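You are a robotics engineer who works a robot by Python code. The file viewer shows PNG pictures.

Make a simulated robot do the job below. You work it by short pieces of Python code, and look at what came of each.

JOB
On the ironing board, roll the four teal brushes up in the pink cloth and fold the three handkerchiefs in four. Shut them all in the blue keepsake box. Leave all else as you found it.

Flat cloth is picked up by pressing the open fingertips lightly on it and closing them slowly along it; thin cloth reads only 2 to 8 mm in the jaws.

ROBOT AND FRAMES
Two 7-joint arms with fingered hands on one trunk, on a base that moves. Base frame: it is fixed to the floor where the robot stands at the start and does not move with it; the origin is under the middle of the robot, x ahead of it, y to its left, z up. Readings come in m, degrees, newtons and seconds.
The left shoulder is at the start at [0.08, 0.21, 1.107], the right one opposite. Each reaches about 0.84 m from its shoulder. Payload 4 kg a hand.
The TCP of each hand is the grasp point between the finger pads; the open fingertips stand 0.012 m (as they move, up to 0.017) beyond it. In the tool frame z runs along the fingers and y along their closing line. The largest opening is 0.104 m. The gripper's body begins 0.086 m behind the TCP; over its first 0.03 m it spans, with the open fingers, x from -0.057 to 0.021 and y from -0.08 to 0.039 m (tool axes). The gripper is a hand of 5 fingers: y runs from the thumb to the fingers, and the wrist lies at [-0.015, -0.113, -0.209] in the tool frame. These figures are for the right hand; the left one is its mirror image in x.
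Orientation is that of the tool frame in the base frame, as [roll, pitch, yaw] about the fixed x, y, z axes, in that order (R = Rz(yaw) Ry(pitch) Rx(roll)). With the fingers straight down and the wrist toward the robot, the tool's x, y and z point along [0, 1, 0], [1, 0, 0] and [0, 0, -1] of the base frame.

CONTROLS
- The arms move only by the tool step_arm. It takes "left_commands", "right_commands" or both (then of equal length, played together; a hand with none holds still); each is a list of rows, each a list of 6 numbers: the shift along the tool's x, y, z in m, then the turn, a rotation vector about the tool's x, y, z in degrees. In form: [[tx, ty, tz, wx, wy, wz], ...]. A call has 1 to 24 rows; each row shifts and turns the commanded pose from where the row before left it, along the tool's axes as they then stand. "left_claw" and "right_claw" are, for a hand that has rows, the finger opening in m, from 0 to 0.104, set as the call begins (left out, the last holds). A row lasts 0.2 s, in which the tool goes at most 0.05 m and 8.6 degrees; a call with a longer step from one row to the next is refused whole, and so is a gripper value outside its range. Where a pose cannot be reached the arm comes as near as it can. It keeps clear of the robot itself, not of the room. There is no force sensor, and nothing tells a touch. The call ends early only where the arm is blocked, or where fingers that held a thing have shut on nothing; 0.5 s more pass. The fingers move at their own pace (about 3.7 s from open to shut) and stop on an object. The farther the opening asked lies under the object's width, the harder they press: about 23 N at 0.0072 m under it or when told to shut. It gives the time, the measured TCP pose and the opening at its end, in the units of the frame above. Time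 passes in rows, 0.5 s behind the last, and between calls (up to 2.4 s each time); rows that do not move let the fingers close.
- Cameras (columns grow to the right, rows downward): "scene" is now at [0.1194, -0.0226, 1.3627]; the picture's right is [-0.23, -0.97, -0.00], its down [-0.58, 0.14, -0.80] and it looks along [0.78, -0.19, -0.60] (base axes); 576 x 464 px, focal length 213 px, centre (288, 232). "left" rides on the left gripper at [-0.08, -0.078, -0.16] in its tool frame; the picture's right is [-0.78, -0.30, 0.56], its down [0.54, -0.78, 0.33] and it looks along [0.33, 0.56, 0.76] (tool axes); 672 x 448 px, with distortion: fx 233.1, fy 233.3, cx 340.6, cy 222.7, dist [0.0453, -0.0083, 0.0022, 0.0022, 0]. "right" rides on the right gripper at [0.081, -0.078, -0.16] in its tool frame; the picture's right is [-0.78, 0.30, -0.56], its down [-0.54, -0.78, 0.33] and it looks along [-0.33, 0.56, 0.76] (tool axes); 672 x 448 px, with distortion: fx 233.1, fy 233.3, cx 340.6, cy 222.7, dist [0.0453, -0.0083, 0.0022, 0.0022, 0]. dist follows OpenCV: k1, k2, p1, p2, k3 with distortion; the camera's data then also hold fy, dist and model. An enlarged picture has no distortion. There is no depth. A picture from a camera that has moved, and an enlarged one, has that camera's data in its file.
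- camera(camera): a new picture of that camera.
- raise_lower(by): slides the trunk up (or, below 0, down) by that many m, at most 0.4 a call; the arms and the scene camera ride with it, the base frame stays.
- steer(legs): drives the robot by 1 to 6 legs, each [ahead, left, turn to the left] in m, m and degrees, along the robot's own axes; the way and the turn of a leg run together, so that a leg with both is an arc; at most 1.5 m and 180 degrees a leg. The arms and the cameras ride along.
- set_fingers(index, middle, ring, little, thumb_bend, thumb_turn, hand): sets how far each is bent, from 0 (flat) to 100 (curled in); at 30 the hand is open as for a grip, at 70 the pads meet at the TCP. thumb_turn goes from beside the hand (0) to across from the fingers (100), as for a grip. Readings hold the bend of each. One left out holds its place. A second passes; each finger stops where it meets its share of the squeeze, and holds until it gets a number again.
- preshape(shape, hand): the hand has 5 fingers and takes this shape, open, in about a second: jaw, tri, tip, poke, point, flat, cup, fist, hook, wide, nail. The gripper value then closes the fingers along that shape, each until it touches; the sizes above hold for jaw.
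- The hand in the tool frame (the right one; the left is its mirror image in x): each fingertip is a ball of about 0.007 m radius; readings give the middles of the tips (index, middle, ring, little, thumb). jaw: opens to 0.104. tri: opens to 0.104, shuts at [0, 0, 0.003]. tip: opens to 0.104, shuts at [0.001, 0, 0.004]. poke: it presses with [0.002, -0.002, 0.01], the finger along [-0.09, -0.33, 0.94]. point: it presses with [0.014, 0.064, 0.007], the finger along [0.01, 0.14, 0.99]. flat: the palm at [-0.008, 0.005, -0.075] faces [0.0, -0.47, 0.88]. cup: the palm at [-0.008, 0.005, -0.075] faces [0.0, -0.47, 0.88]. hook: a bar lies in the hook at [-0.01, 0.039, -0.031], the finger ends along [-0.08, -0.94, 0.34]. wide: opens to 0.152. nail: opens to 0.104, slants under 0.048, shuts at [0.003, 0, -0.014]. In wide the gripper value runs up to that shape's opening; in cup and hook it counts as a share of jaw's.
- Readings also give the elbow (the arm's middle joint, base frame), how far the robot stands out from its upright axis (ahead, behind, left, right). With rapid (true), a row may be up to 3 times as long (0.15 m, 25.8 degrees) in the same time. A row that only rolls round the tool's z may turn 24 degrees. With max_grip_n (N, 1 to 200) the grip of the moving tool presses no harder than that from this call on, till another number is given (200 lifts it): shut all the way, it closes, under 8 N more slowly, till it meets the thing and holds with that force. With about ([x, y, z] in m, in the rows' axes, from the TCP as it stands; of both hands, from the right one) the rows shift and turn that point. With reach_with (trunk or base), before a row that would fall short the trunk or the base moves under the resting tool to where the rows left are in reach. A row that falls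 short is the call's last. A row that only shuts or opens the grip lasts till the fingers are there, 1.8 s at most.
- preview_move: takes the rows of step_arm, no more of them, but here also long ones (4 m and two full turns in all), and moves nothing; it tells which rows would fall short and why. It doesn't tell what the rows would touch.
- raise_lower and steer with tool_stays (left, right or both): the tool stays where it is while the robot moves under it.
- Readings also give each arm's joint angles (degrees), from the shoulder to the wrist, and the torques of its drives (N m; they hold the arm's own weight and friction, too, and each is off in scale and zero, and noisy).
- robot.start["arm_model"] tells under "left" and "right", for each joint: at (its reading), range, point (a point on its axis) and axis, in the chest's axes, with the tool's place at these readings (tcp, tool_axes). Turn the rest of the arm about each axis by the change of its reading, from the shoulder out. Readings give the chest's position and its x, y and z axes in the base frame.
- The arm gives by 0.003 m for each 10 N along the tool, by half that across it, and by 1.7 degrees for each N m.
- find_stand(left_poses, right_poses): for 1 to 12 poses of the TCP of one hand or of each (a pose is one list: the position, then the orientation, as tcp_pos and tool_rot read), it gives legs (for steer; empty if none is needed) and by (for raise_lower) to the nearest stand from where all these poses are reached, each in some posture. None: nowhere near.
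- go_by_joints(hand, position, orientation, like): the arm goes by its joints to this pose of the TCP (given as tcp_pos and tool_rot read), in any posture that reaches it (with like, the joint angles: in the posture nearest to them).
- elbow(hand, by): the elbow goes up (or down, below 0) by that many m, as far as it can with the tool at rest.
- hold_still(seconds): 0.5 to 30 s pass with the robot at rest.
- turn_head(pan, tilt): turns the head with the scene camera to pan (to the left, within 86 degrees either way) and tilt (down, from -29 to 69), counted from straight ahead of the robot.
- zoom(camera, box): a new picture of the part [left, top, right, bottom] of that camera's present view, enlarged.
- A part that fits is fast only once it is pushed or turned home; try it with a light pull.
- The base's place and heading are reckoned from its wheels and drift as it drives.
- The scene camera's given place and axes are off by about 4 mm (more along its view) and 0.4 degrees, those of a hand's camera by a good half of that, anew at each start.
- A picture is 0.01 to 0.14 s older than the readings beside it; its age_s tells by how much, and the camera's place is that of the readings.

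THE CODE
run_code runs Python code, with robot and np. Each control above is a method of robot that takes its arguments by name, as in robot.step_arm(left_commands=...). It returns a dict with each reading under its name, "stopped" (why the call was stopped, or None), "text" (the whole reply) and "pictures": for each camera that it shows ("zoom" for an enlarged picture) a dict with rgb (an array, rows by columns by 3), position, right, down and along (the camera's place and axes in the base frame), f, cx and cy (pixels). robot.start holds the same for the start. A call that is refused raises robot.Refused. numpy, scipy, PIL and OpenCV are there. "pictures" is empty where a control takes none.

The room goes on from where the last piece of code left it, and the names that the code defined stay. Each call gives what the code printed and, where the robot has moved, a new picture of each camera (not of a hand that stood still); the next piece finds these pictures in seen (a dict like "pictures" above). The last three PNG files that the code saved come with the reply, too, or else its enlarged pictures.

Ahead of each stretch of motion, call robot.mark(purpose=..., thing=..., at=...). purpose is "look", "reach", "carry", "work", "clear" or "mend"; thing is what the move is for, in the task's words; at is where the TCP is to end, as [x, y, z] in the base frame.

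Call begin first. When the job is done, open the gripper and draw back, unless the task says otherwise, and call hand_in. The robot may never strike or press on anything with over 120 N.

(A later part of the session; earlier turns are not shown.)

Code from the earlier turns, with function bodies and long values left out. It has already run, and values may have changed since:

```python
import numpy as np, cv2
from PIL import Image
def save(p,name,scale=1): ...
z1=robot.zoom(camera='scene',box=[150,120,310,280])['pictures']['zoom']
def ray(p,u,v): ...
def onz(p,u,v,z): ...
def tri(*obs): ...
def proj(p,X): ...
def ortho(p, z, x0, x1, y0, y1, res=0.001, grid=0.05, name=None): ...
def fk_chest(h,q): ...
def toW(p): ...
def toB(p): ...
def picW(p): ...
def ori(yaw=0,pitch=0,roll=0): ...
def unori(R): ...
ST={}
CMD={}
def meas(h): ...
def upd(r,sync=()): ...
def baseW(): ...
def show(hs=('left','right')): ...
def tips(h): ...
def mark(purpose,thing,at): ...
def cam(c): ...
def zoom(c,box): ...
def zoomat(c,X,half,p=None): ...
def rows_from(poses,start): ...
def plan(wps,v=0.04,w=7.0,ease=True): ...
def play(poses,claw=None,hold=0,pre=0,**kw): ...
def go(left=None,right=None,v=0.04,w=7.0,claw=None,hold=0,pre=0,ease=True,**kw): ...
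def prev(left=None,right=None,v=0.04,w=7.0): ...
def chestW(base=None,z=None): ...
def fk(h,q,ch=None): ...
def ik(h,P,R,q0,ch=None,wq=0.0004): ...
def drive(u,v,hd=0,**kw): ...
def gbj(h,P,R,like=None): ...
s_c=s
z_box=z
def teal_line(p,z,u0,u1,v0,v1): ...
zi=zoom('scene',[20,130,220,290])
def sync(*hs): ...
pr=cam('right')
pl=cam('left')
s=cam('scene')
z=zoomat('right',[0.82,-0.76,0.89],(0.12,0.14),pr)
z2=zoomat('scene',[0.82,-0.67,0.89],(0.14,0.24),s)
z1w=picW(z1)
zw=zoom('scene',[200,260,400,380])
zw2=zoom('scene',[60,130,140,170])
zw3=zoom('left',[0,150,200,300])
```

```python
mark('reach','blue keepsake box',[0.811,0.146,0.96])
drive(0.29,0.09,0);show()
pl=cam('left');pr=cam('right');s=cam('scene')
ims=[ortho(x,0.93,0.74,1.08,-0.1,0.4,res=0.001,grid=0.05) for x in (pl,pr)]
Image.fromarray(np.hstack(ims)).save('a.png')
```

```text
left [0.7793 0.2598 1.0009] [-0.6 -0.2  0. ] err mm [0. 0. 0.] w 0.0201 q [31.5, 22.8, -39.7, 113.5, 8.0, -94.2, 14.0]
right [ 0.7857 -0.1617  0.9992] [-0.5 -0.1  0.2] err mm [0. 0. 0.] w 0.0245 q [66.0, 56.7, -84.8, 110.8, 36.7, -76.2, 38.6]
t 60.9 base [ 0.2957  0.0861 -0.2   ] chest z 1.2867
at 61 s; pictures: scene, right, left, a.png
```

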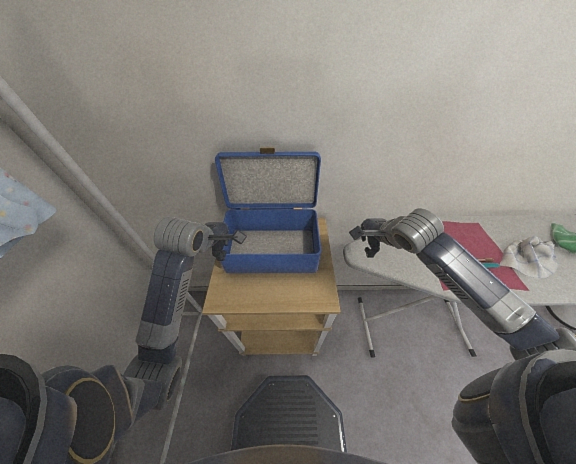

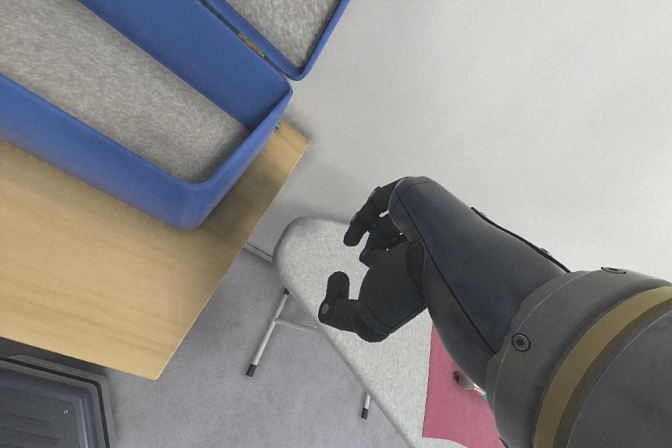

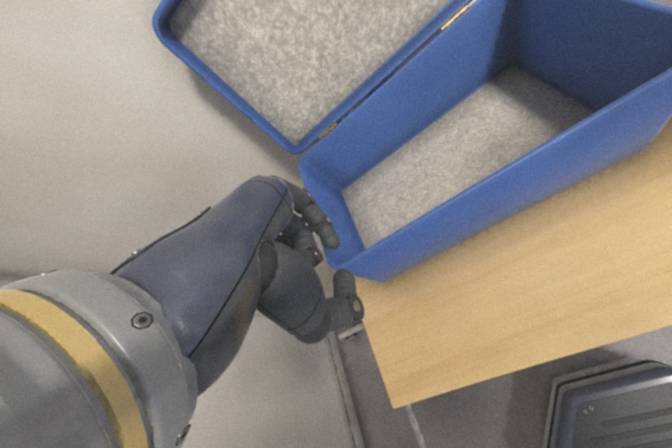

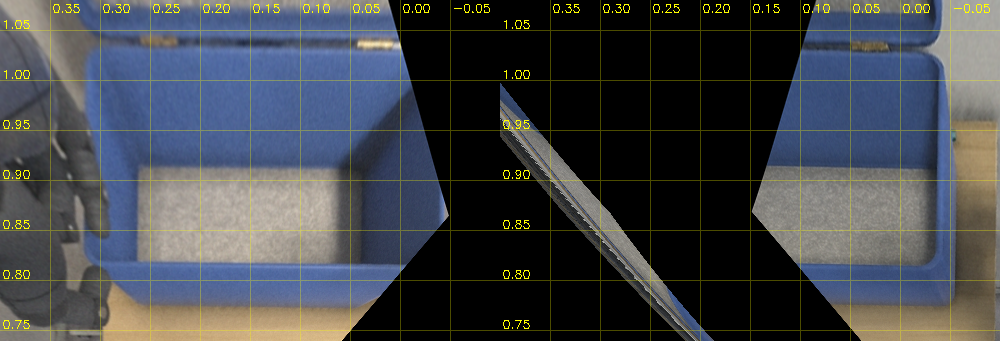

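```python
go(left=[([0.808,0.16,0.975],ori(0)),[0.813,0.138,0.945],[0.813,0.138,0.905]],v=[0.03,0.02,0.012],claw={'left':0.036});show(['left'])
go(left=[CMD['left'][0]],claw={'left':0},max_grip_n=12,hold=3);show(['left'])
pl=cam('left');save(pl,'a.png')
if 0.001<ST['left_width']<0.015:
    mark('work','blue keepsake box',[0.665,0.138,0.905])
    go(left=[[0.803,0.138,0.905],[0.675,0.138,0.905],[0.665,0.138,0.905]],v=[0.005,0.012,0.005]);show(['left'])
```

```text
left [0.8132 0.1392 0.9059] [-0.   0.3  0.1] err mm [0.2 1.2 0.9] w 0.0357 q [13.8, 23.2, -47.7, 92.5, -4.5, -77.5, 36.5]
t 63.3 base [ 0.2958  0.0864 -0.2   ] chest z 1.2871
left [0.8127 0.1393 0.9052] [-0.   0.2  0.1] err mm [-0.3  1.3  0.2] w 0.0025 q [13.8, 23.1, -47.7, 92.5, -4.5, -77.5, 36.5]
t 66.0 base [ 0.2958  0.0865 -0.2   ] chest z 1.287
left [0.6659 0.14   0.9052] [-0.1  0.3  0. ] err mm [0.9 2.  0.2] w 0.0019 q [16.5, -11.2, -48.4, 117.2, -26.3, -76.4, 27.8]
t 69.9 base [ 0.2957  0.0865 -0.2   ] chest z 1.2871
at 70 s; pictures: scene, left, a.png
```

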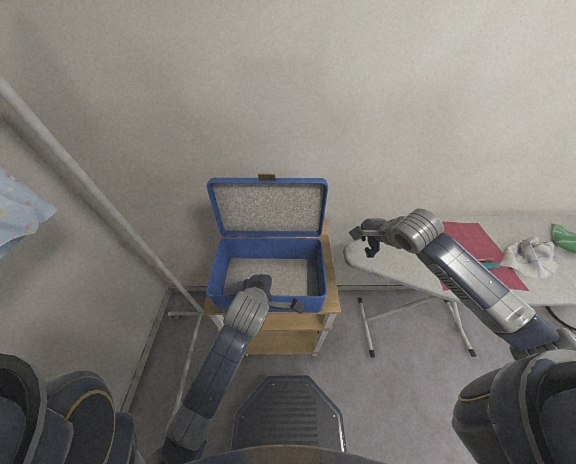

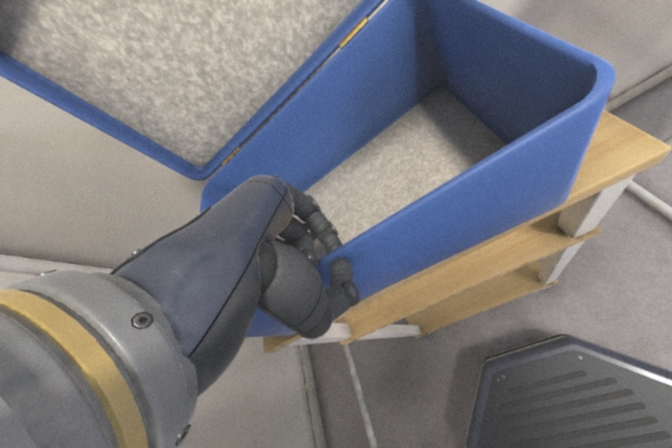

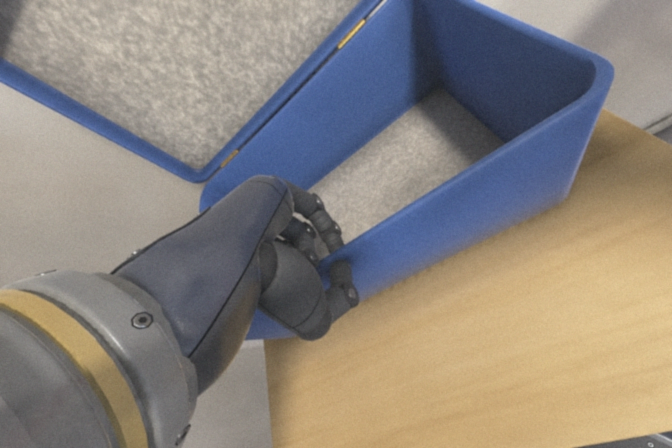

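```python
def boxdist(X,lo,hi):
    X=np.atleast_2d(X);d=np.maximum(np.maximum(np.array(lo)-X,X-np.array(hi)),0);return np.linalg.norm(d,axis=1)
BOXU=0.665;BOXV=(-0.04,0.317)
def obst():
    o={'box':([BOXU,BOXV[0],0.8],[BOXU+0.212,BOXV[1],0.932]),'wall':([1.125,-3,0],[1.3,3,2.5]),'cart':([0.66,-0.1,0.7],[1.1,0.367,0.803]),
       'board':([0.645,-1.5,0.85],[1.04,-0.3,0.877]),'nose':([0.78,-0.3,0.85],[1.0,-0.11,0.877]),'rack':([0.45,0.63,0],[0.95,0.7,1.6]),'clothes':([-0.5,0.44,0.5],[0.33,0.9,1.5])}
    for k in range(4):
        o['lid%d'%k]=([BOXU+0.205+0.01*k,BOXV[0],0.932+0.055*k],[BOXU+0.245+0.01*k,BOXV[1],0.932+0.055*(k+1)])
    return o
def body(h,q,ch=None):
    P,R,pts=fk(h,q,ch);sg=1 if h=='right' else -1;S={}
    S['upper']=(np.linspace(pts[1],pts[3],6),0.055);S['fore']=(np.linspace(pts[3],pts[5],12),0.045);S['wrist']=(np.array([pts[5]]),0.058)
    T=lambda L:P+(np.array(L)*[sg,1,1])@R.T
    S['j7']=(np.linspace(pts[5],T([[-0.015,-0.045,-0.12]])[0],4),0.04)
    S['cam']=(T([[0.085,-0.083,-0.168]]),0.028)
    S['hand']=(T([[0.005,0.025,-0.09],[-0.042,0.025,-0.09],[0,-0.05,-0.08],[-0.04,-0.03,-0.09],[0,-0.04,-0.04],[0,0.035,-0.045],[-0.04,0.02,-0.055]]),0.016)
    return S
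def clearance(h,q,ch=None,n=4):
    out=[]
    for k,(X,r_) in body(h,q,ch).items():
        for nm,(lo,hi) in obst().items(): out.append((round(float(boxdist(X,lo,hi).min()-r_),3),k,nm))
    return sorted(out)[:n]
def check(h,wps,ch=None,q=None):
    ps=plan({h:wps})[h];q=q if q is not None else ST[h+'_joint angles'];worst=[]
    for P,R in ps:
        q,e,el=ik(h,P,R,q,ch);worst.append((clearance(h,q,ch,1)[0],e,P.round(3).tolist()))
    print(h,'worst',min(worst),'maxerr',max(w_[1] for w_ in worst),'end',q,el,clearance(h,q,ch))
    return q
mark('clear','blue keepsake box',[0.78,0.39,0.99])
go(left=[CMD['left'][0]],claw={'left':0.03},hold=3,max_grip_n=200)
Lw=[[0.667,0.14,0.955],([0.71,0.28,0.99],ori(0,0,-10)),([0.80,0.385,0.99],ori(0,0,-22))]
Rw=[[0.79,-0.16,1.0],([0.81,-0.15,0.99],ori(0,0,10)),([0.85,-0.125,0.98],ori(0,0,22))]
check('left',Lw);check('right',Rw)
go(Lw,Rw,v=[0.02,0.035,0.035]);show()
```

```text
left worst ((0.019, 'hand', 'box'), 0.0, [0.665, 0.138, 0.922]) maxerr 0.0 end [ 44.8  26.6 -17.5  94.9  40.1 -90.2  -8. ] [0.458 0.378 1.011] [(0.08, 'hand', 'lid1'), (0.081, 'upper', 'clothes'), (0.086, 'hand', 'lid0'), (0.086, 'hand', 'lid2')]
right worst ((0.086, 'hand', 'lid1'), 0.0, [0.85, -0.125, 0.98]) maxerr 0.0 end [ 60.1  51.5 -76.4  91.   54.6 -59.2  28.4] [ 0.471 -0.339  1.097] [(0.086, 'hand', 'lid1'), (0.088, 'hand', 'lid2'), (0.092, 'hand', 'lid0'), (0.105, 'hand', 'lid3')]
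left [0.7995 0.386  0.9892] [ -0.2  -0.2 -22.1] err mm [-0.5  1.  -0.8] w 0.0301 q [46.9, 26.7, -19.4, 95.4, 41.3, -90.4, -7.7]
right [ 0.85   -0.1232  0.9803] [ 0.1 -0.2 21.6] err mm [-0.   1.8  0.3] w 0.0245 q [60.3, 51.8, -76.7, 92.2, 54.1, -59.8, 29.3]
t 75.6 base [ 0.2958  0.0865 -0.2   ] chest z 1.2864
at 76 s; pictures: scene, right, left
```

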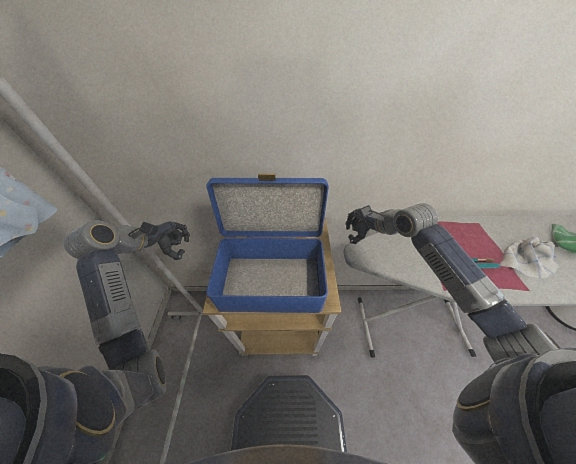

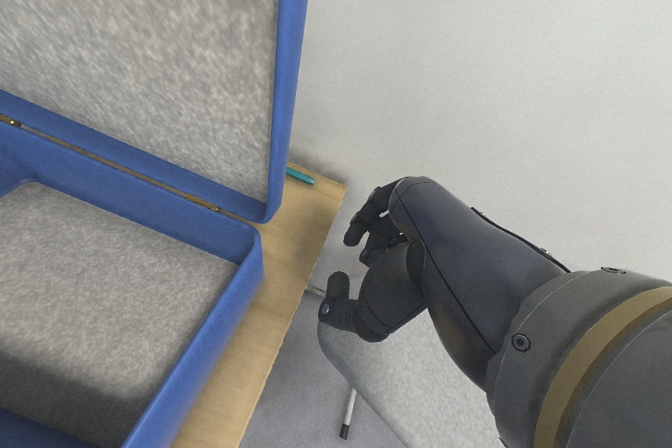

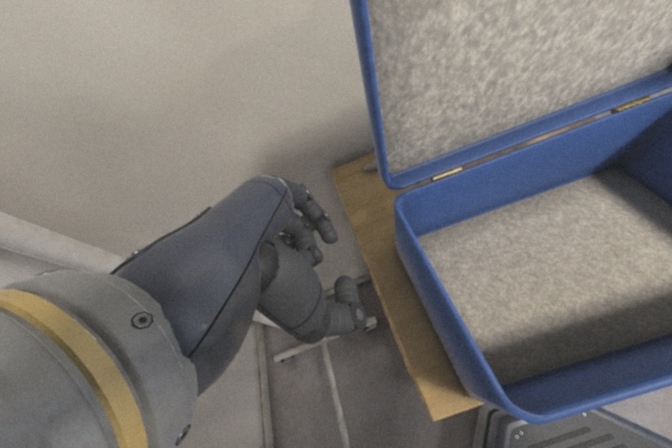

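```python
pl0=cam('left');pr0=cam('right')
zD0=zoom('left',[320,130,420,200]);zC0=zoom('right',[260,140,360,210])
print(onz(pl0,365,169,0.81),onz(pr0,314,182,0.81))
mark('reach','teal brushes behind the box',[1.04,0.33,0.92])
upd(robot.raise_lower(by=-0.15,tool_stays='both'),('left','right'))
drive(0.345,0.09,0);show()
Lw=[([0.96,0.385,0.96],ori(0,0,-25)),([1.03,0.35,0.90],ori(0,0,-27))]
Rw=[([0.97,-0.10,0.96],ori(0,0,25)),([1.035,-0.06,0.90],ori(0,0,27))]
check('left',Lw);check('right',Rw);prev(Lw,Rw);
```

```text
[1.0621 0.2939 0.81  ] [ 1.0692 -0.0424  0.81  ]
left [0.848  0.3901 0.9892] [  0.    0.1 -22.1] err mm [0. 0. 0.] w 0.0301 q [44.0, 48.3, -15.7, 99.0, 49.1, -108.1, 9.3]
right [ 0.8989 -0.1191  0.9809] [ 0.4 -0.1 21.6] err mm [0. 0. 0.] w 0.0245 q [54.8, 69.9, -62.8, 96.4, 67.1, -75.8, 38.0]
t 80.0 base [ 0.3426  0.0869 -0.4   ] chest z 1.1373
left worst ((0.007, 'cam', 'lid3'), 0.0, [1.03, 0.35, 0.9]) maxerr 0.0 end [ 26.8  58.1 -18.2  53.3  45.5 -75.1  -0.7] [0.644 0.411 0.962] [(0.007, 'cam', 'lid3'), (0.01, 'cam', 'lid2'), (0.035, 'cam', 'lid1'), (0.044, 'hand', 'wall')]
right worst ((-0.003, 'cam', 'lid3'), 0.0, [1.035, -0.06, 0.9]) maxerr 0.0 end [ 31.1  68.1 -63.   59.2  66.9 -56.1  26.5] [ 0.65  -0.282  1.018] [(-0.003, 'cam', 'lid3'), (0.002, 'cam', 'lid2'), (0.032, 'cam', 'lid1'), (0.039, 'hand', 'wall')]
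7 rows; every row is in reach
left fingertips at the last pose, as now bent (base frame): [[1.083, 0.25, 0.913], [1.058, 0.278, 0.938], [1.057, 0.296, 0.938], [1.057, 0.309, 0.939], [1.037, 0.255, 0.915]]
right fingertips at the last pose, as now bent (base frame): [[1.044, -0.167, 0.913], [1.018, -0.189, 0.938], [1.013, -0.207, 0.937], [1.011, -0.221, 0.938], [1.004, -0.164, 0.914]]
at 80 s; pictures: scene, right, left, 099_zoom.png, 100_zoom.png
```

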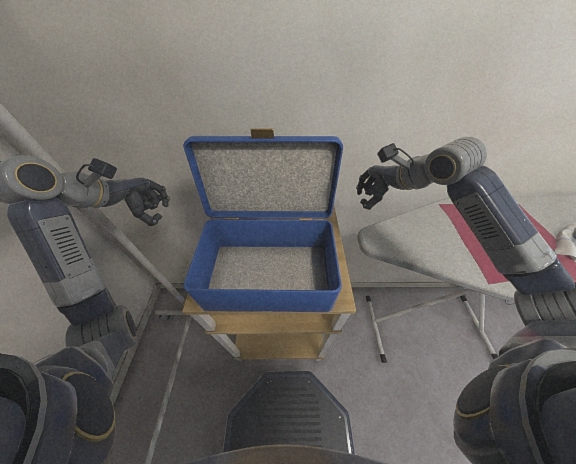

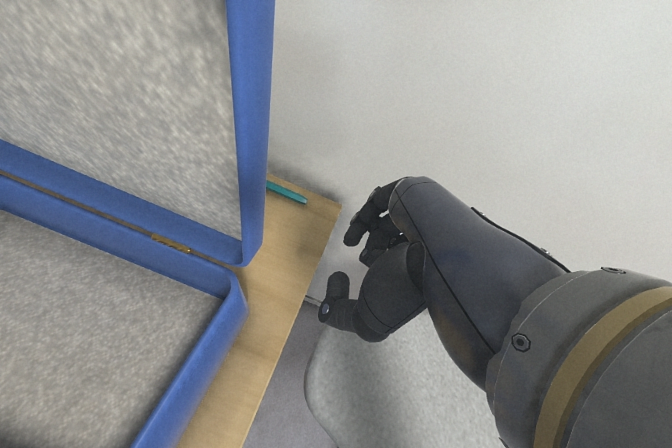

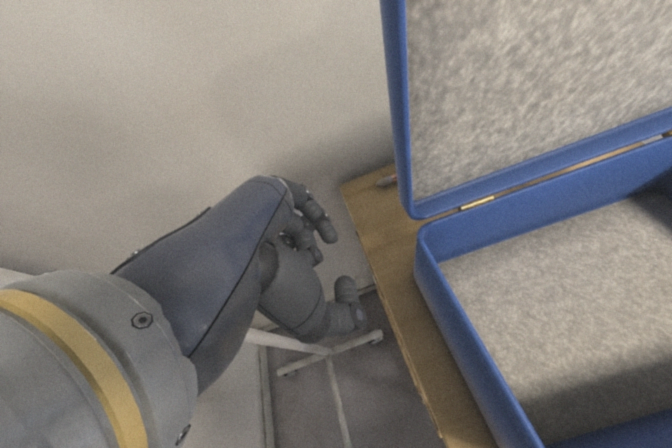

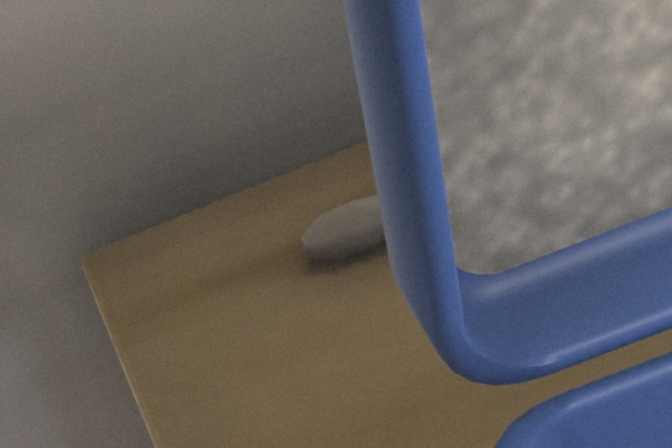

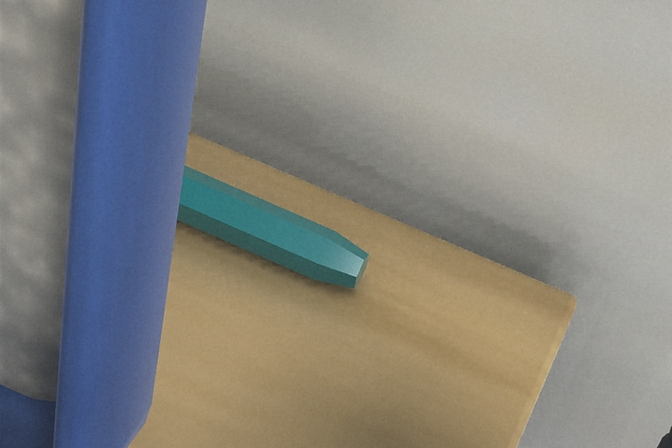

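```python
Lw=[([0.96,0.395,0.945],ori(0,0,-27)),([1.04,0.36,0.86],ori(-3,0,-32))]
Rw=[([0.98,-0.115,0.94],ori(0,0,25)),([1.045,-0.085,0.87],ori(2,0,28))]
check('left',Lw);check('right',Rw)
go(Lw,Rw,v=0.025);show()
print(clearance('left',ST['left_joint angles']),clearance('right',ST['right_joint angles']))
pl=cam('left');pr=cam('right')
zD=zoomat('left',[1.06,0.21,0.81],(0.05,0.12),pl);zC=zoomat('right',[1.06,0.04,0.81],(0.05,0.12),pr)
ims=[ortho(x,0.81,1.0,1.13,-0.08,0.34,res=0.0005,grid=0.02) for x in (zD,zC)]
Image.fromarray(np.vstack(ims)).save('a.png')
```

```text
left worst ((0.032, 'hand', 'wall'), 0.0, [1.04, 0.36, 0.86]) maxerr 0.0 end [ 26.2  59.8 -14.7  39.2  52.2 -70.8 -12.8] [0.65  0.41  0.969] [(0.032, 'hand', 'wall'), (0.042, 'cam', 'lid2'), (0.046, 'upper', 'box'), (0.047, 'cam', 'lid1')]
right worst ((0.013, 'hand', 'nose'), 0.0, [1.045, -0.085, 0.87]) maxerr 0.0 end [ 30.7  66.2 -60.9  51.1  72.6 -53.9  14.1] [ 0.648 -0.278  1.008] [(0.013, 'hand', 'nose'), (0.028, 'hand', 'wall'), (0.033, 'cam', 'lid2'), (0.04, 'cam', 'lid3')]
left [1.0407 0.3608 0.8605] [ -3.1   0.  -32. ] err mm [0.7 0.8 0.5] w 0.0301 q [26.3, 59.3, -13.6, 40.2, 51.5, -71.6, -13.0]
right [ 1.045  -0.085   0.8694] [ 1.9 -0.1 27.9] err mm [-0.  -0.  -0.6] w 0.0245 q [31.0, 65.5, -60.0, 52.6, 70.8, -54.6, 15.0]
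t 83.5 base [ 0.3424  0.087  -0.4   ] chest z 1.1379
[(0.035, 'hand', 'wall'), (0.043, 'cam', 'lid2'), (0.045, 'upper', 'box'), (0.048, 'cam', 'lid1')] [(0.014, 'hand', 'nose'), (0.03, 'cam', 'lid2'), (0.031, 'hand', 'wall'), (0.037, 'cam', 'lid3')]
at 84 s; pictures: scene, right, left, a.png
```

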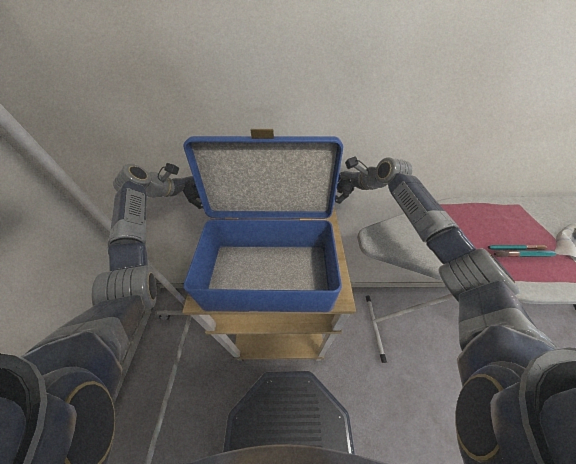

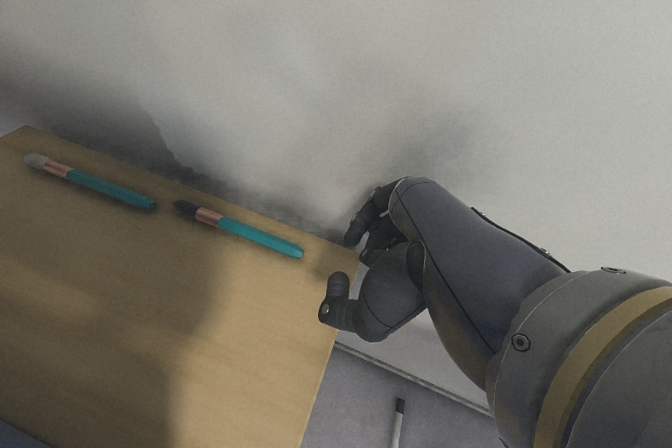

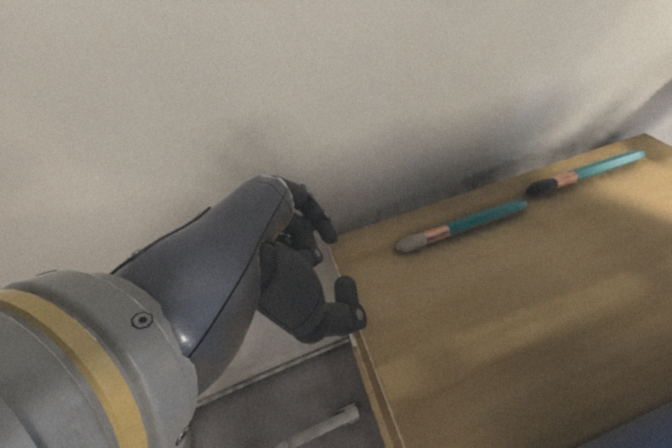

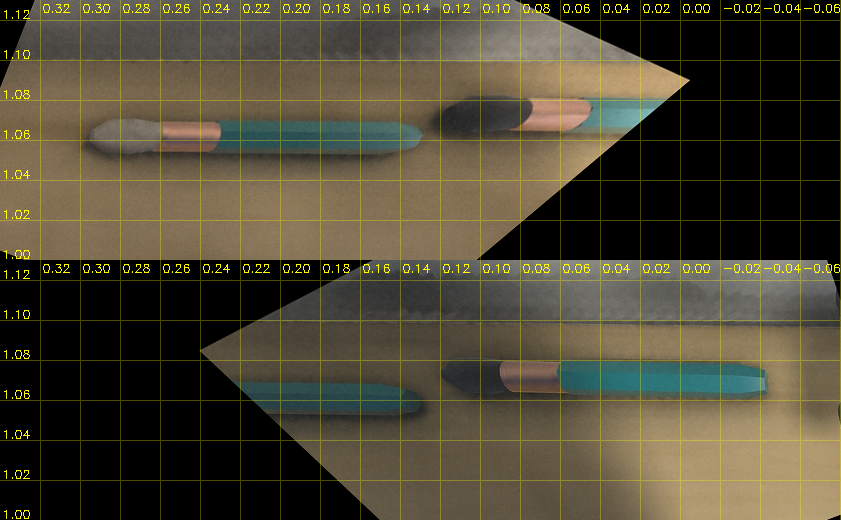

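```python
sync()
def tcp_for(h,tip,R,off=(0.002,0,-0.0135)):
    o=np.array(off)*[1 if h=='right' else -1,1,1];return np.array(tip)-R@o
for roll,tv in((-33,0.245),(-36,0.245),(-36,0.235)):
    RL=ori(-4,0,roll);PL=tcp_for('left',[1.0615,tv,0.811],RL)
    q=check('left',[(PL+[0,0.01,0.03],RL),PL])
RR=ori(2,0,27);PR=tcp_for('right',[1.071,0.02,0.811],RR)
check('right',[(PR+[0,-0.01,0.03],RR),PR])
s=cam('scene');z=zoom('scene',[80,130,240,330]);save(z,'a.png')
pts=fk('left',ST['left_joint angles'])[2];print(pts,proj(z,pts))
```

```text
left worst ((-0.012, 'upper', 'box'), 0.0, [1.061, 0.239, 0.799]) maxerr 0.0 end [ 13.3  55.4 -15.   34.7  50.4 -57.2  -9.1] [0.657 0.354 0.951] [(-0.012, 'upper', 'box'), (-0.002, 'fore', 'box'), (0.004, 'hand', 'cart'), (0.006, 'fore', 'lid0')]
left worst ((-0.012, 'upper', 'box'), 0.0, [1.061, 0.239, 0.799]) maxerr 0.0 end [ 13.4  55.7 -13.4  32.7  53.1 -57.4 -11.2] [0.658 0.354 0.952] [(-0.012, 'upper', 'box'), (-0.002, 'fore', 'box'), (0.001, 'hand', 'cart'), (0.011, 'hand', 'wall')]
left worst ((-0.016, 'upper', 'box'), 0.0, [1.061, 0.229, 0.799]) maxerr 0.0 end [ 12.6  55.3 -13.8  33.4  52.7 -56.8  -9.9] [0.657 0.351 0.951] [(-0.016, 'upper', 'box'), (-0.006, 'fore', 'box'), (0.001, 'hand', 'cart'), (0.004, 'fore', 'lid0')]
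right worst ((0.002, 'hand', 'wall'), 0.0, [1.071, 0.021, 0.812]) maxerr 0.0 end [ 11.8  64.1 -61.2  35.1  68.3 -41.1  17.5] [ 0.682 -0.197  0.998] [(0.002, 'hand', 'wall'), (0.005, 'wrist', 'lid1'), (0.01, 'hand', 'cart'), (0.012, 'wrist', 'lid0')]
[[0.4285 0.2967 1.2076]
 [0.4285 0.2966 1.1376]
 [0.498  0.3304 1.0915]
 [0.6492 0.4091 0.9673]
 [0.7384 0.4324 1.001 ]
 [0.9312 0.4918 1.0311]
 [0.9718 0.4599 0.9839]] [[-389.5843  837.0692]
 [ -64.216   774.339 ]
 [  80.2928  547.5987]
 [ 212.9396  368.1757]
 [ 212.4861  263.4523]
 [ 225.2426  112.1042]
 [ 286.0522  123.6003]]
at 84 s; pictures: a.png
```

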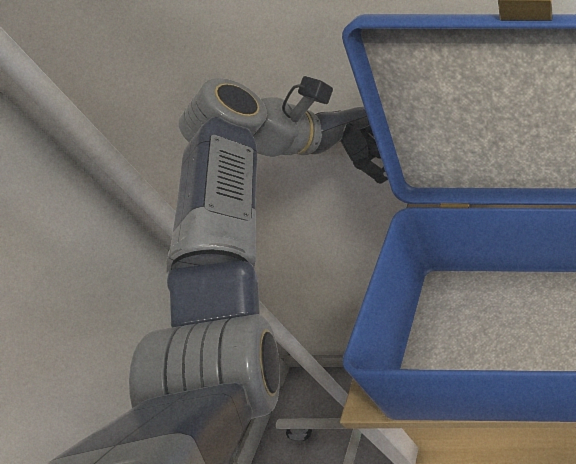

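```python
upd(robot.elbow(hand='left',by=0.075),('left',));print(ST['left_elbow'],ST['left_joint angles'])
RL=ori(-4,0,-33);PL=tcp_for('left',[1.0615,0.247,0.811],RL)
RR=ori(3,0,28);PR=tcp_for('right',[1.071,0.012,0.811],RR)
Lw=[(PL+[-0.003,0.05,0.04],RL),PL+[0,0.006,0.025]];Rw=[(PR+[-0.003,-0.05,0.045],RR),PR+[0,-0.006,0.025]]
check('left',Lw+[PL]);check('right',Rw+[PR])
go(Lw,Rw,v=0.02,claw={'left':0.026,'right':0.026});show()
print(clearance('left',ST['left_joint angles']),clearance('right',ST['right_joint angles']))
z=zoom('scene',[120,120,420,330]);save(z,'a.png',1.5)
```

```text
[0.675, 0.43, 1.039] [41.0, 72.0, -72.4, 40.1, 101.9, -53.6, -8.1]
left worst ((0.005, 'hand', 'cart'), 0.0, [1.061, 0.241, 0.799]) maxerr 0.0 end [ 26.3  66.7 -74.1  34.6  99.9 -42.1  -3.9] [0.665 0.434 1.013] [(0.005, 'hand', 'cart'), (0.011, 'hand', 'wall'), (0.014, 'wrist', 'lid1'), (0.017, 'wrist', 'lid0')]
right worst ((0.002, 'hand', 'wall'), 0.0, [1.071, 0.014, 0.815]) maxerr 0.0 end [ 12.8  64.3 -61.2  34.2  72.5 -41.4  13.1] [ 0.681 -0.201  0.999] [(0.002, 'hand', 'wall'), (0.009, 'hand', 'cart'), (0.017, 'wrist', 'lid1'), (0.022, 'j7', 'nose')]
left [1.0564 0.2456 0.8267] [ -4.1   0.1 -32.8] err mm [-4.7 -1.8  3.1] w 0.0257 q [28.8, 69.2, -76.2, 38.0, 100.3, -43.6, -0.7]
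right [1.0619 0.0062 0.8235] [ 1.2  2.2 28.8] err mm [-8.9 -4.3  0.4] w 0.0236 q [17.6, 63.0, -61.9, 43.5, 66.4, -42.2, 20.9]
t 87.5 base [ 0.3423  0.0869 -0.5   ] chest z 1.1374
[(0.012, 'wrist', 'lid1'), (0.017, 'wrist', 'lid0'), (0.018, 'hand', 'wall'), (0.022, 'cam', 'lid2')] [(0.014, 'wrist', 'lid1'), (0.016, 'hand', 'wall'), (0.018, 'wrist', 'lid0'), (0.021, 'cam', 'lid1')]
at 88 s; pictures: scene, right, left, a.png
```

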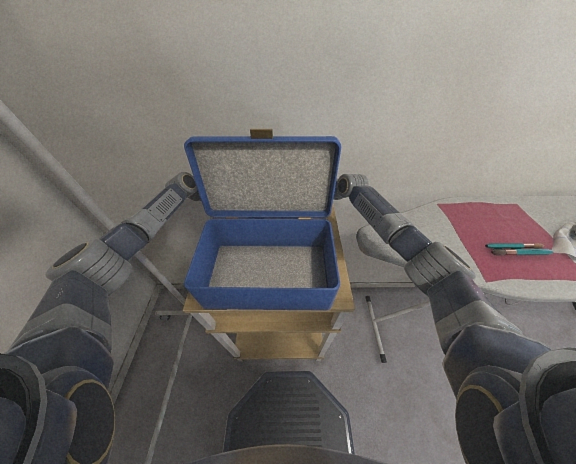

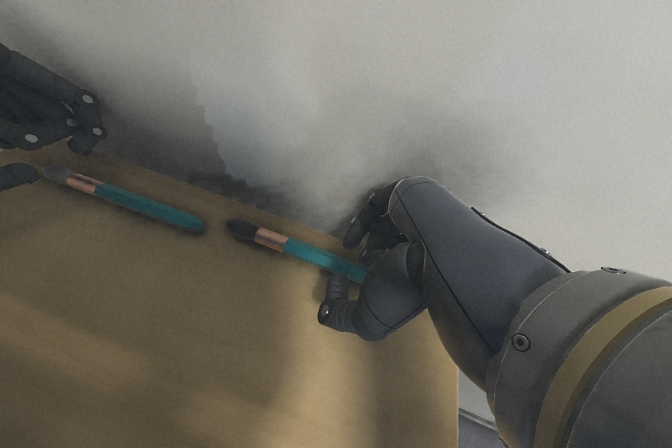

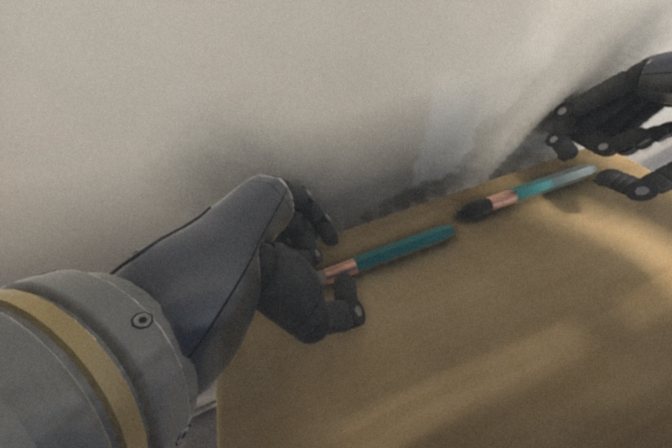

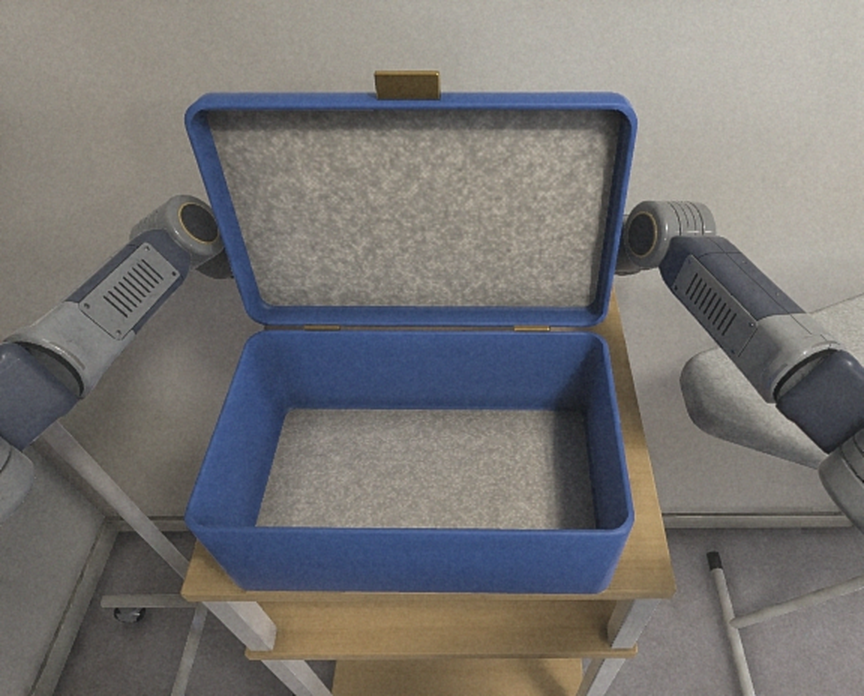

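```python
za=zoom('left',[520,50,672,220]);zb=zoom('right',[0,30,160,210]);save(za,'a.png');save(zb,'b.png')
print(ST['right_fingertips'],ST['right_bend'],ST['right_joint torques']);print(ST['left_fingertips'],ST['left_bend'],ST['left_joint torques'])
mark('mend','teal brushes behind the box',[1.055,0.01,0.83])
RL=ori(-4,8,-33);RR=ori(3,12,28)
go([(tcp_for('left',[1.054,0.253,0.837],RL),RL)],[(tcp_for('right',[1.058,0.006,0.837],RR),RR)],v=0.01,w=4,claw={'left':0.024,'right':0.023});show()
print(clearance('left',ST['left_joint angles']),clearance('right',ST['right_joint angles']))
print(tips('left'),tips('right'))
```

```text
[[0.0033, 0.0169, -0.0136], [-0.0081, -0.0046, -0.047], [-0.024, -0.0075, -0.0557], [-0.0363, -0.009, -0.062], [0.0015, -0.0209, -0.0149]] [72.0, 93.0, 95.0, 96.0, 50.0, 100.0] [-3.25, 24.9, 3.8, 3.01, -0.18, 7.25, 0.24]
[[-0.002, 0.0202, -0.0141], [0.0089, -0.0039, -0.0471], [0.0247, -0.0075, -0.0556], [0.0367, -0.0075, -0.062], [-0.0023, -0.0206, -0.0155]] [71.0, 93.0, 95.0, 96.0, 50.0, 100.0] [-0.47, 15.49, 3.07, 3.54, 0.61, 0.6, -0.02]
left [1.0548 0.247  0.8245] [ -4.1   7.9 -32.9] err mm [-0.5 -0.2 -0.2] w 0.0248 q [35.1, 64.8, -76.7, 48.6, 96.6, -35.5, -1.8]
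right [1.0615 0.0104 0.8246] [ 2.8 12.2 28.2] err mm [ 1.1 -0.3  0.2] w 0.0282 q [23.4, 57.7, -64.8, 53.8, 60.1, -33.1, 21.6]
t 89.3 base [ 0.3425  0.087  -0.4   ] chest z 1.1376
[(-0.002, 'cam', 'lid1'), (0.01, 'cam', 'lid0'), (0.01, 'wrist', 'lid1'), (0.011, 'wrist', 'lid0')] [(-0.009, 'cam', 'lid1'), (0.001, 'cam', 'lid0'), (0.01, 'wrist', 'lid0'), (0.011, 'wrist', 'lid1')]
[[1.0724 0.2505 0.8409]
 [1.0486 0.2806 0.8584]
 [1.0465 0.2987 0.8565]
 [1.0476 0.3122 0.8553]
 [1.0338 0.2546 0.8351]] [[ 1.0785  0.0071  0.842 ]
 [ 1.0506 -0.0195  0.8604]
 [ 1.0486 -0.0377  0.8599]
 [ 1.0479 -0.0516  0.8593]
 [ 1.0392  0.0039  0.8339]]
at 89 s; pictures: scene, right, left, a.png, b.png
```

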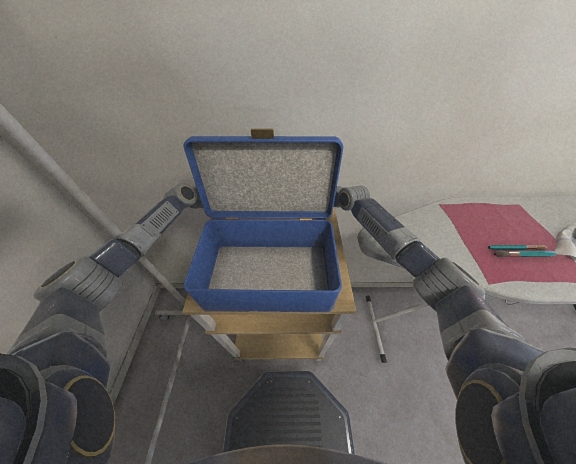

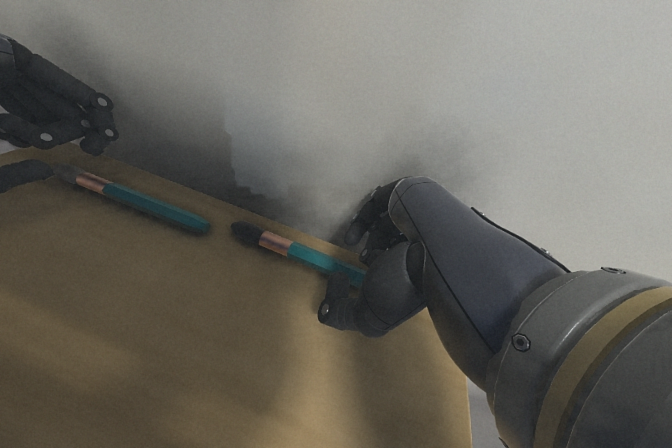

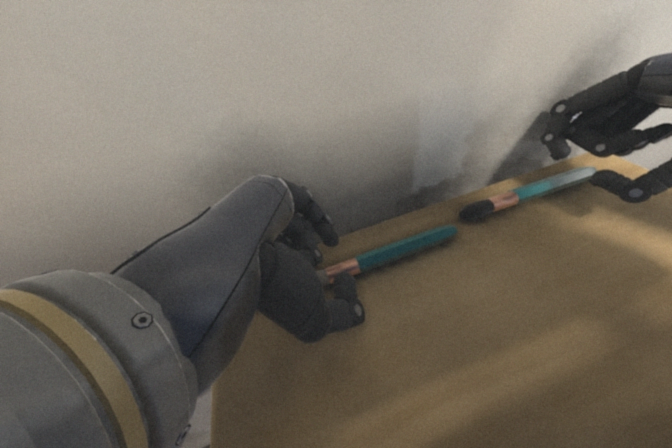

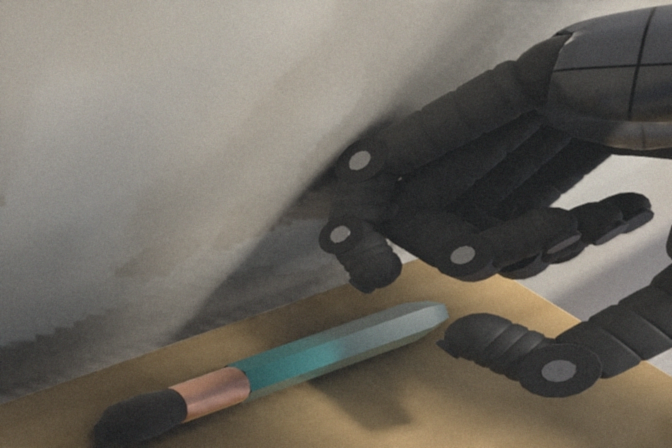

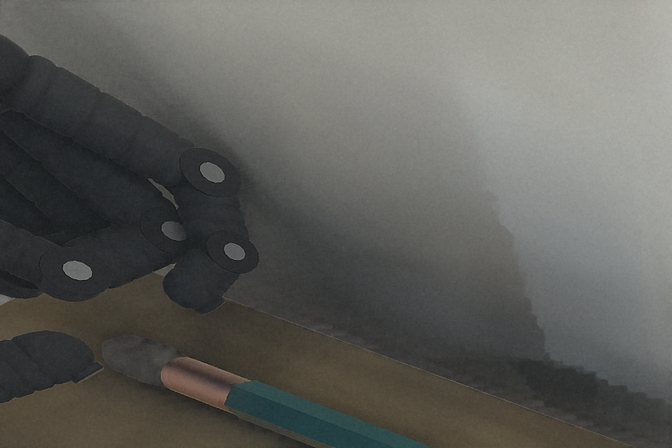

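```python
IDX=(0.003,0.0205,-0.0138)
mark('reach','teal brushes behind the box',[1.058,0.018,0.80])
def byidx(h,X,R): return (tcp_for(h,X,R,IDX),R)
Lw=[byidx('left',[1.0775,0.247,0.83],ori(-3,6,-33)),byidx('left',[1.0775,0.245,0.816],ori(-3,4,-33)),byidx('left',[1.075,0.245,0.8105],ori(-3,0,-33))]
Rw=[byidx('right',[1.0855,0.011,0.834],ori(2,12,28)),byidx('right',[1.0855,0.012,0.819],ori(2,10,28)),byidx('right',[1.077,0.012,0.8105],ori(2,0,28))]
go(Lw,Rw,v=0.007,w=4);show();print(tips('left')[[0,4]],tips('right')[[0,4]],ST['right_joint torques'],ST['left_joint torques'])
```

```text
left [1.0557 0.2415 0.8036] [ -3.    0.4 -32.3] err mm [1.4 0.4 6.3] w 0.0239 q [29.2, 66.6, -76.7, 40.1, 96.8, -40.4, 1.5]
right [1.0581 0.0151 0.8026] [ 2.   0.7 27.8] err mm [1.7 0.  5.7] w 0.0245 q [16.7, 62.0, -62.8, 42.9, 66.0, -41.9, 20.8]
t 91.4 base [ 0.3425  0.087  -0.4   ] chest z 1.1377
[[1.0752 0.2451 0.8176]
 [1.036  0.2485 0.817 ]] [[1.0781 0.0118 0.8163]
 [1.0379 0.0091 0.8163]] [0.03, 12.41, 0.41, 0.37, -0.17, -0.45, -0.03] [0.39, 9.02, -0.53, 0.69, -0.49, -0.71, 0.01]
at 91 s; pictures: scene, right, left
```

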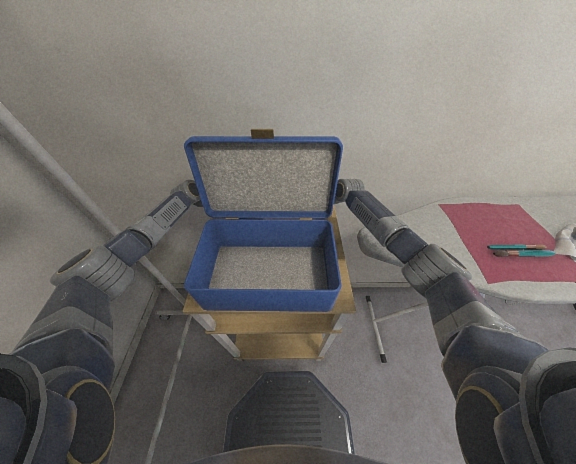

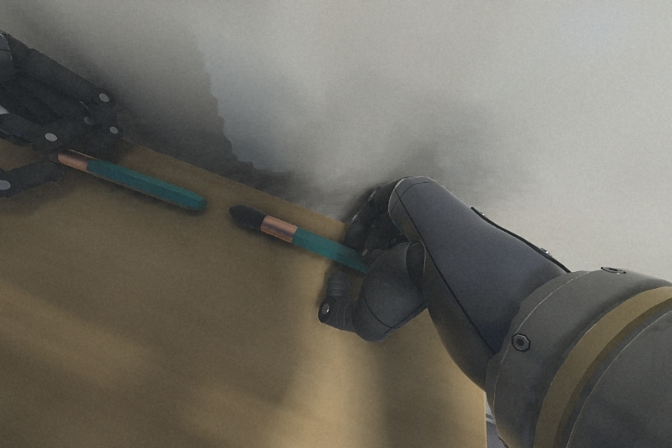

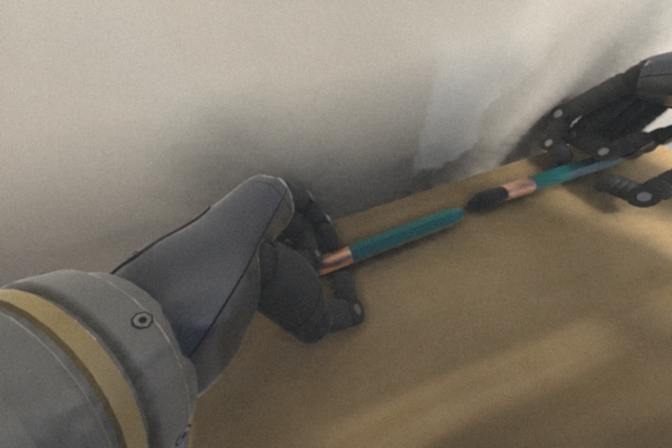

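```python
za=zoom('left',[530,110,672,220]);zb=zoom('right',[0,100,140,210]);save(za,'a.png');save(zb,'b.png')
pl=cam('left');pr=cam('right')
print('D end',tri((pl,463,213),(pr,205,205)),'C tip',tri((pl,468,206),(pr,230,212)))
zc_=zoom('right',[290,200,410,340]);save(zc_,'c.png')
```

```text
D end (array([1.0602, 0.1325, 0.8162]), [0.0006, 0.0006]) C tip (array([1.0681, 0.1174, 0.8076]), [0.0007, 0.0007])
at 91 s; pictures: a.png, b.png, c.png
```

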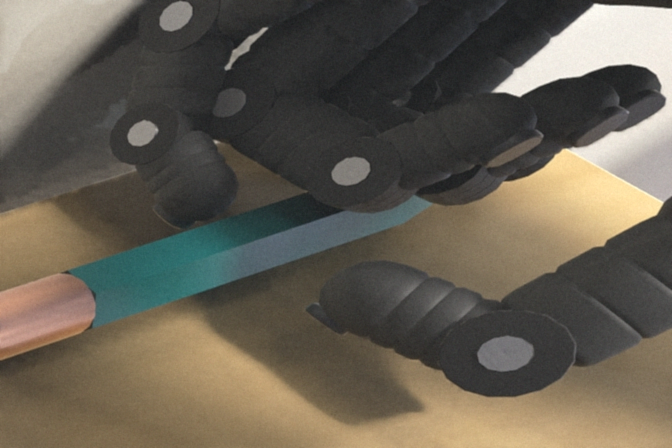

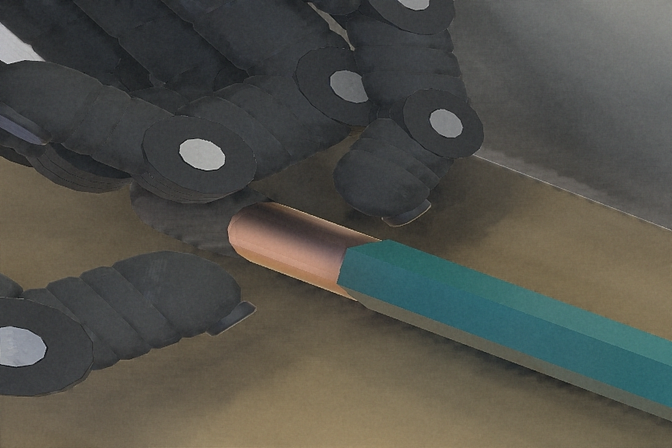

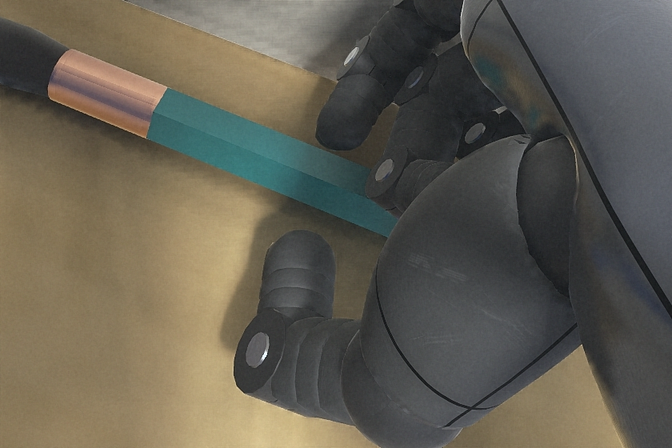

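```python
PL,RL=CMD['left'];PR,RR=CMD['right']
go([PL+[0.002,0,0.002],PL+[0.002,0,0.0]],[PR+[0.002,0,0.002],PR+[0.002,0,0.0]],v=0.001,claw={'left':0,'right':0},max_grip_n=7,hold=3,ease=False);show()
print(tips('left')[[0,4]],tips('right')[[0,4]])
za=zoom('left',[530,110,672,220]);zb=zoom('right',[0,100,140,210]);save(za,'a.png');save(zb,'b.png')
```

```text
left [1.0562 0.2414 0.7996] [ -3.    0.1 -32.6] err mm [-0.1  0.3  2.3] w 0.0112 q [28.9, 66.3, -76.1, 39.3, 97.2, -40.7, 0.7]
right [1.06   0.0145 0.7998] [ 2.   0.4 27.9] err mm [ 1.7 -0.6  2.9] w 0.0146 q [16.3, 62.1, -62.4, 41.8, 66.6, -41.9, 20.0]
t 93.5 base [ 0.3424  0.087  -0.4   ] chest z 1.1376
[[1.0688 0.2456 0.8124]
 [1.0442 0.2474 0.8144]] [[1.0744 0.0113 0.8135]
 [1.048  0.0088 0.8153]]
at 93 s; pictures: scene, right, left, a.png, b.png
```

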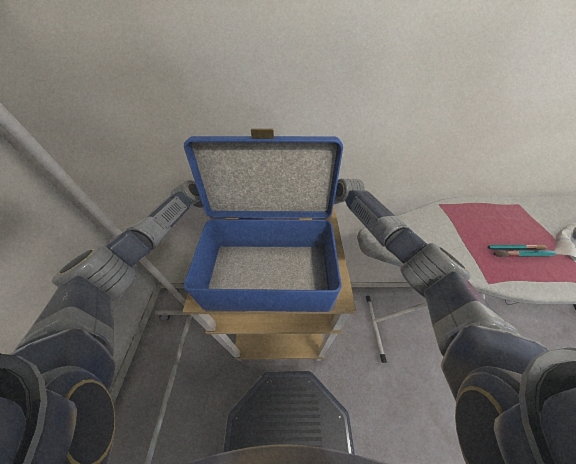

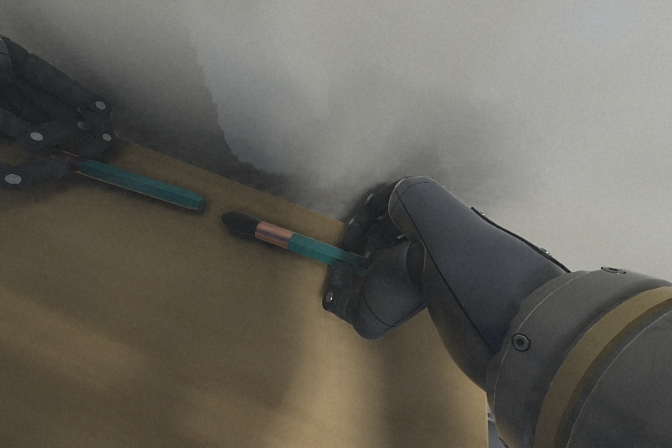

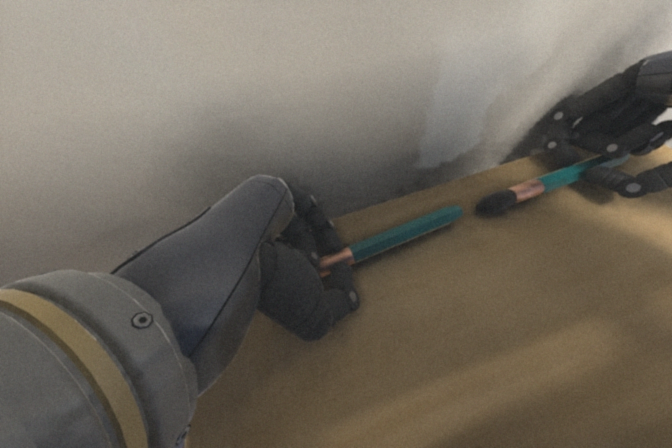

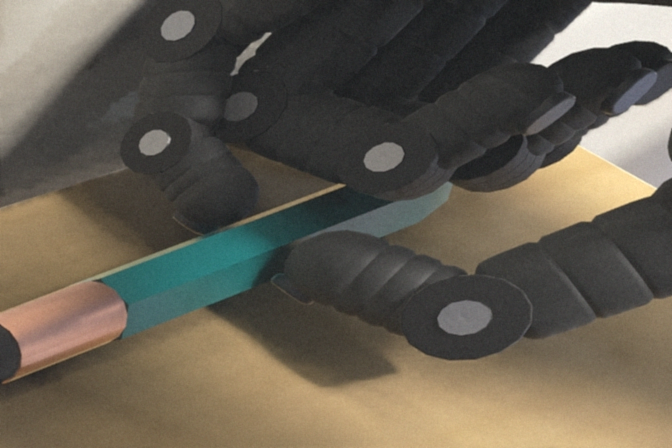

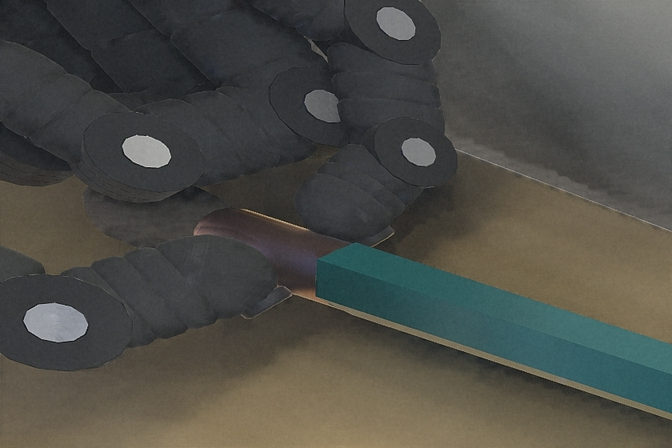

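```python
mark('carry','teal brushes',[1.045,0.29,0.83])
PL,RL=CMD['left'];PR,RR=CMD['right']
go([PL+[-0.001,0.001,0.015],PL+[-0.008,0.04,0.03]],[PR+[-0.002,-0.001,0.015],PR+[-0.012,-0.04,0.035]],v=[0.006,0.015]);show()
za=zoom('left',[500,90,672,260]);zb=zoom('right',[0,80,180,250]);save(za,'a.png');save(zb,'b.png')
```

```text
left [1.0476 0.2809 0.827 ] [ -3.   -0.2 -32.9] err mm [-0.7 -0.2 -0.3] w 0.0109 q [35.2, 68.5, -76.6, 43.5, 98.8, -44.9, 0.2]
right [ 1.0474 -0.0254  0.8324] [ 1.9  0.2 28.1] err mm [ 1.  -0.5  0.5] w 0.0143 q [25.0, 63.0, -63.9, 51.0, 67.5, -47.4, 21.0]
t 95.5 base [ 0.3424  0.087  -0.4   ] chest z 1.1379
at 96 s; pictures: scene, right, left, a.png, b.png
```

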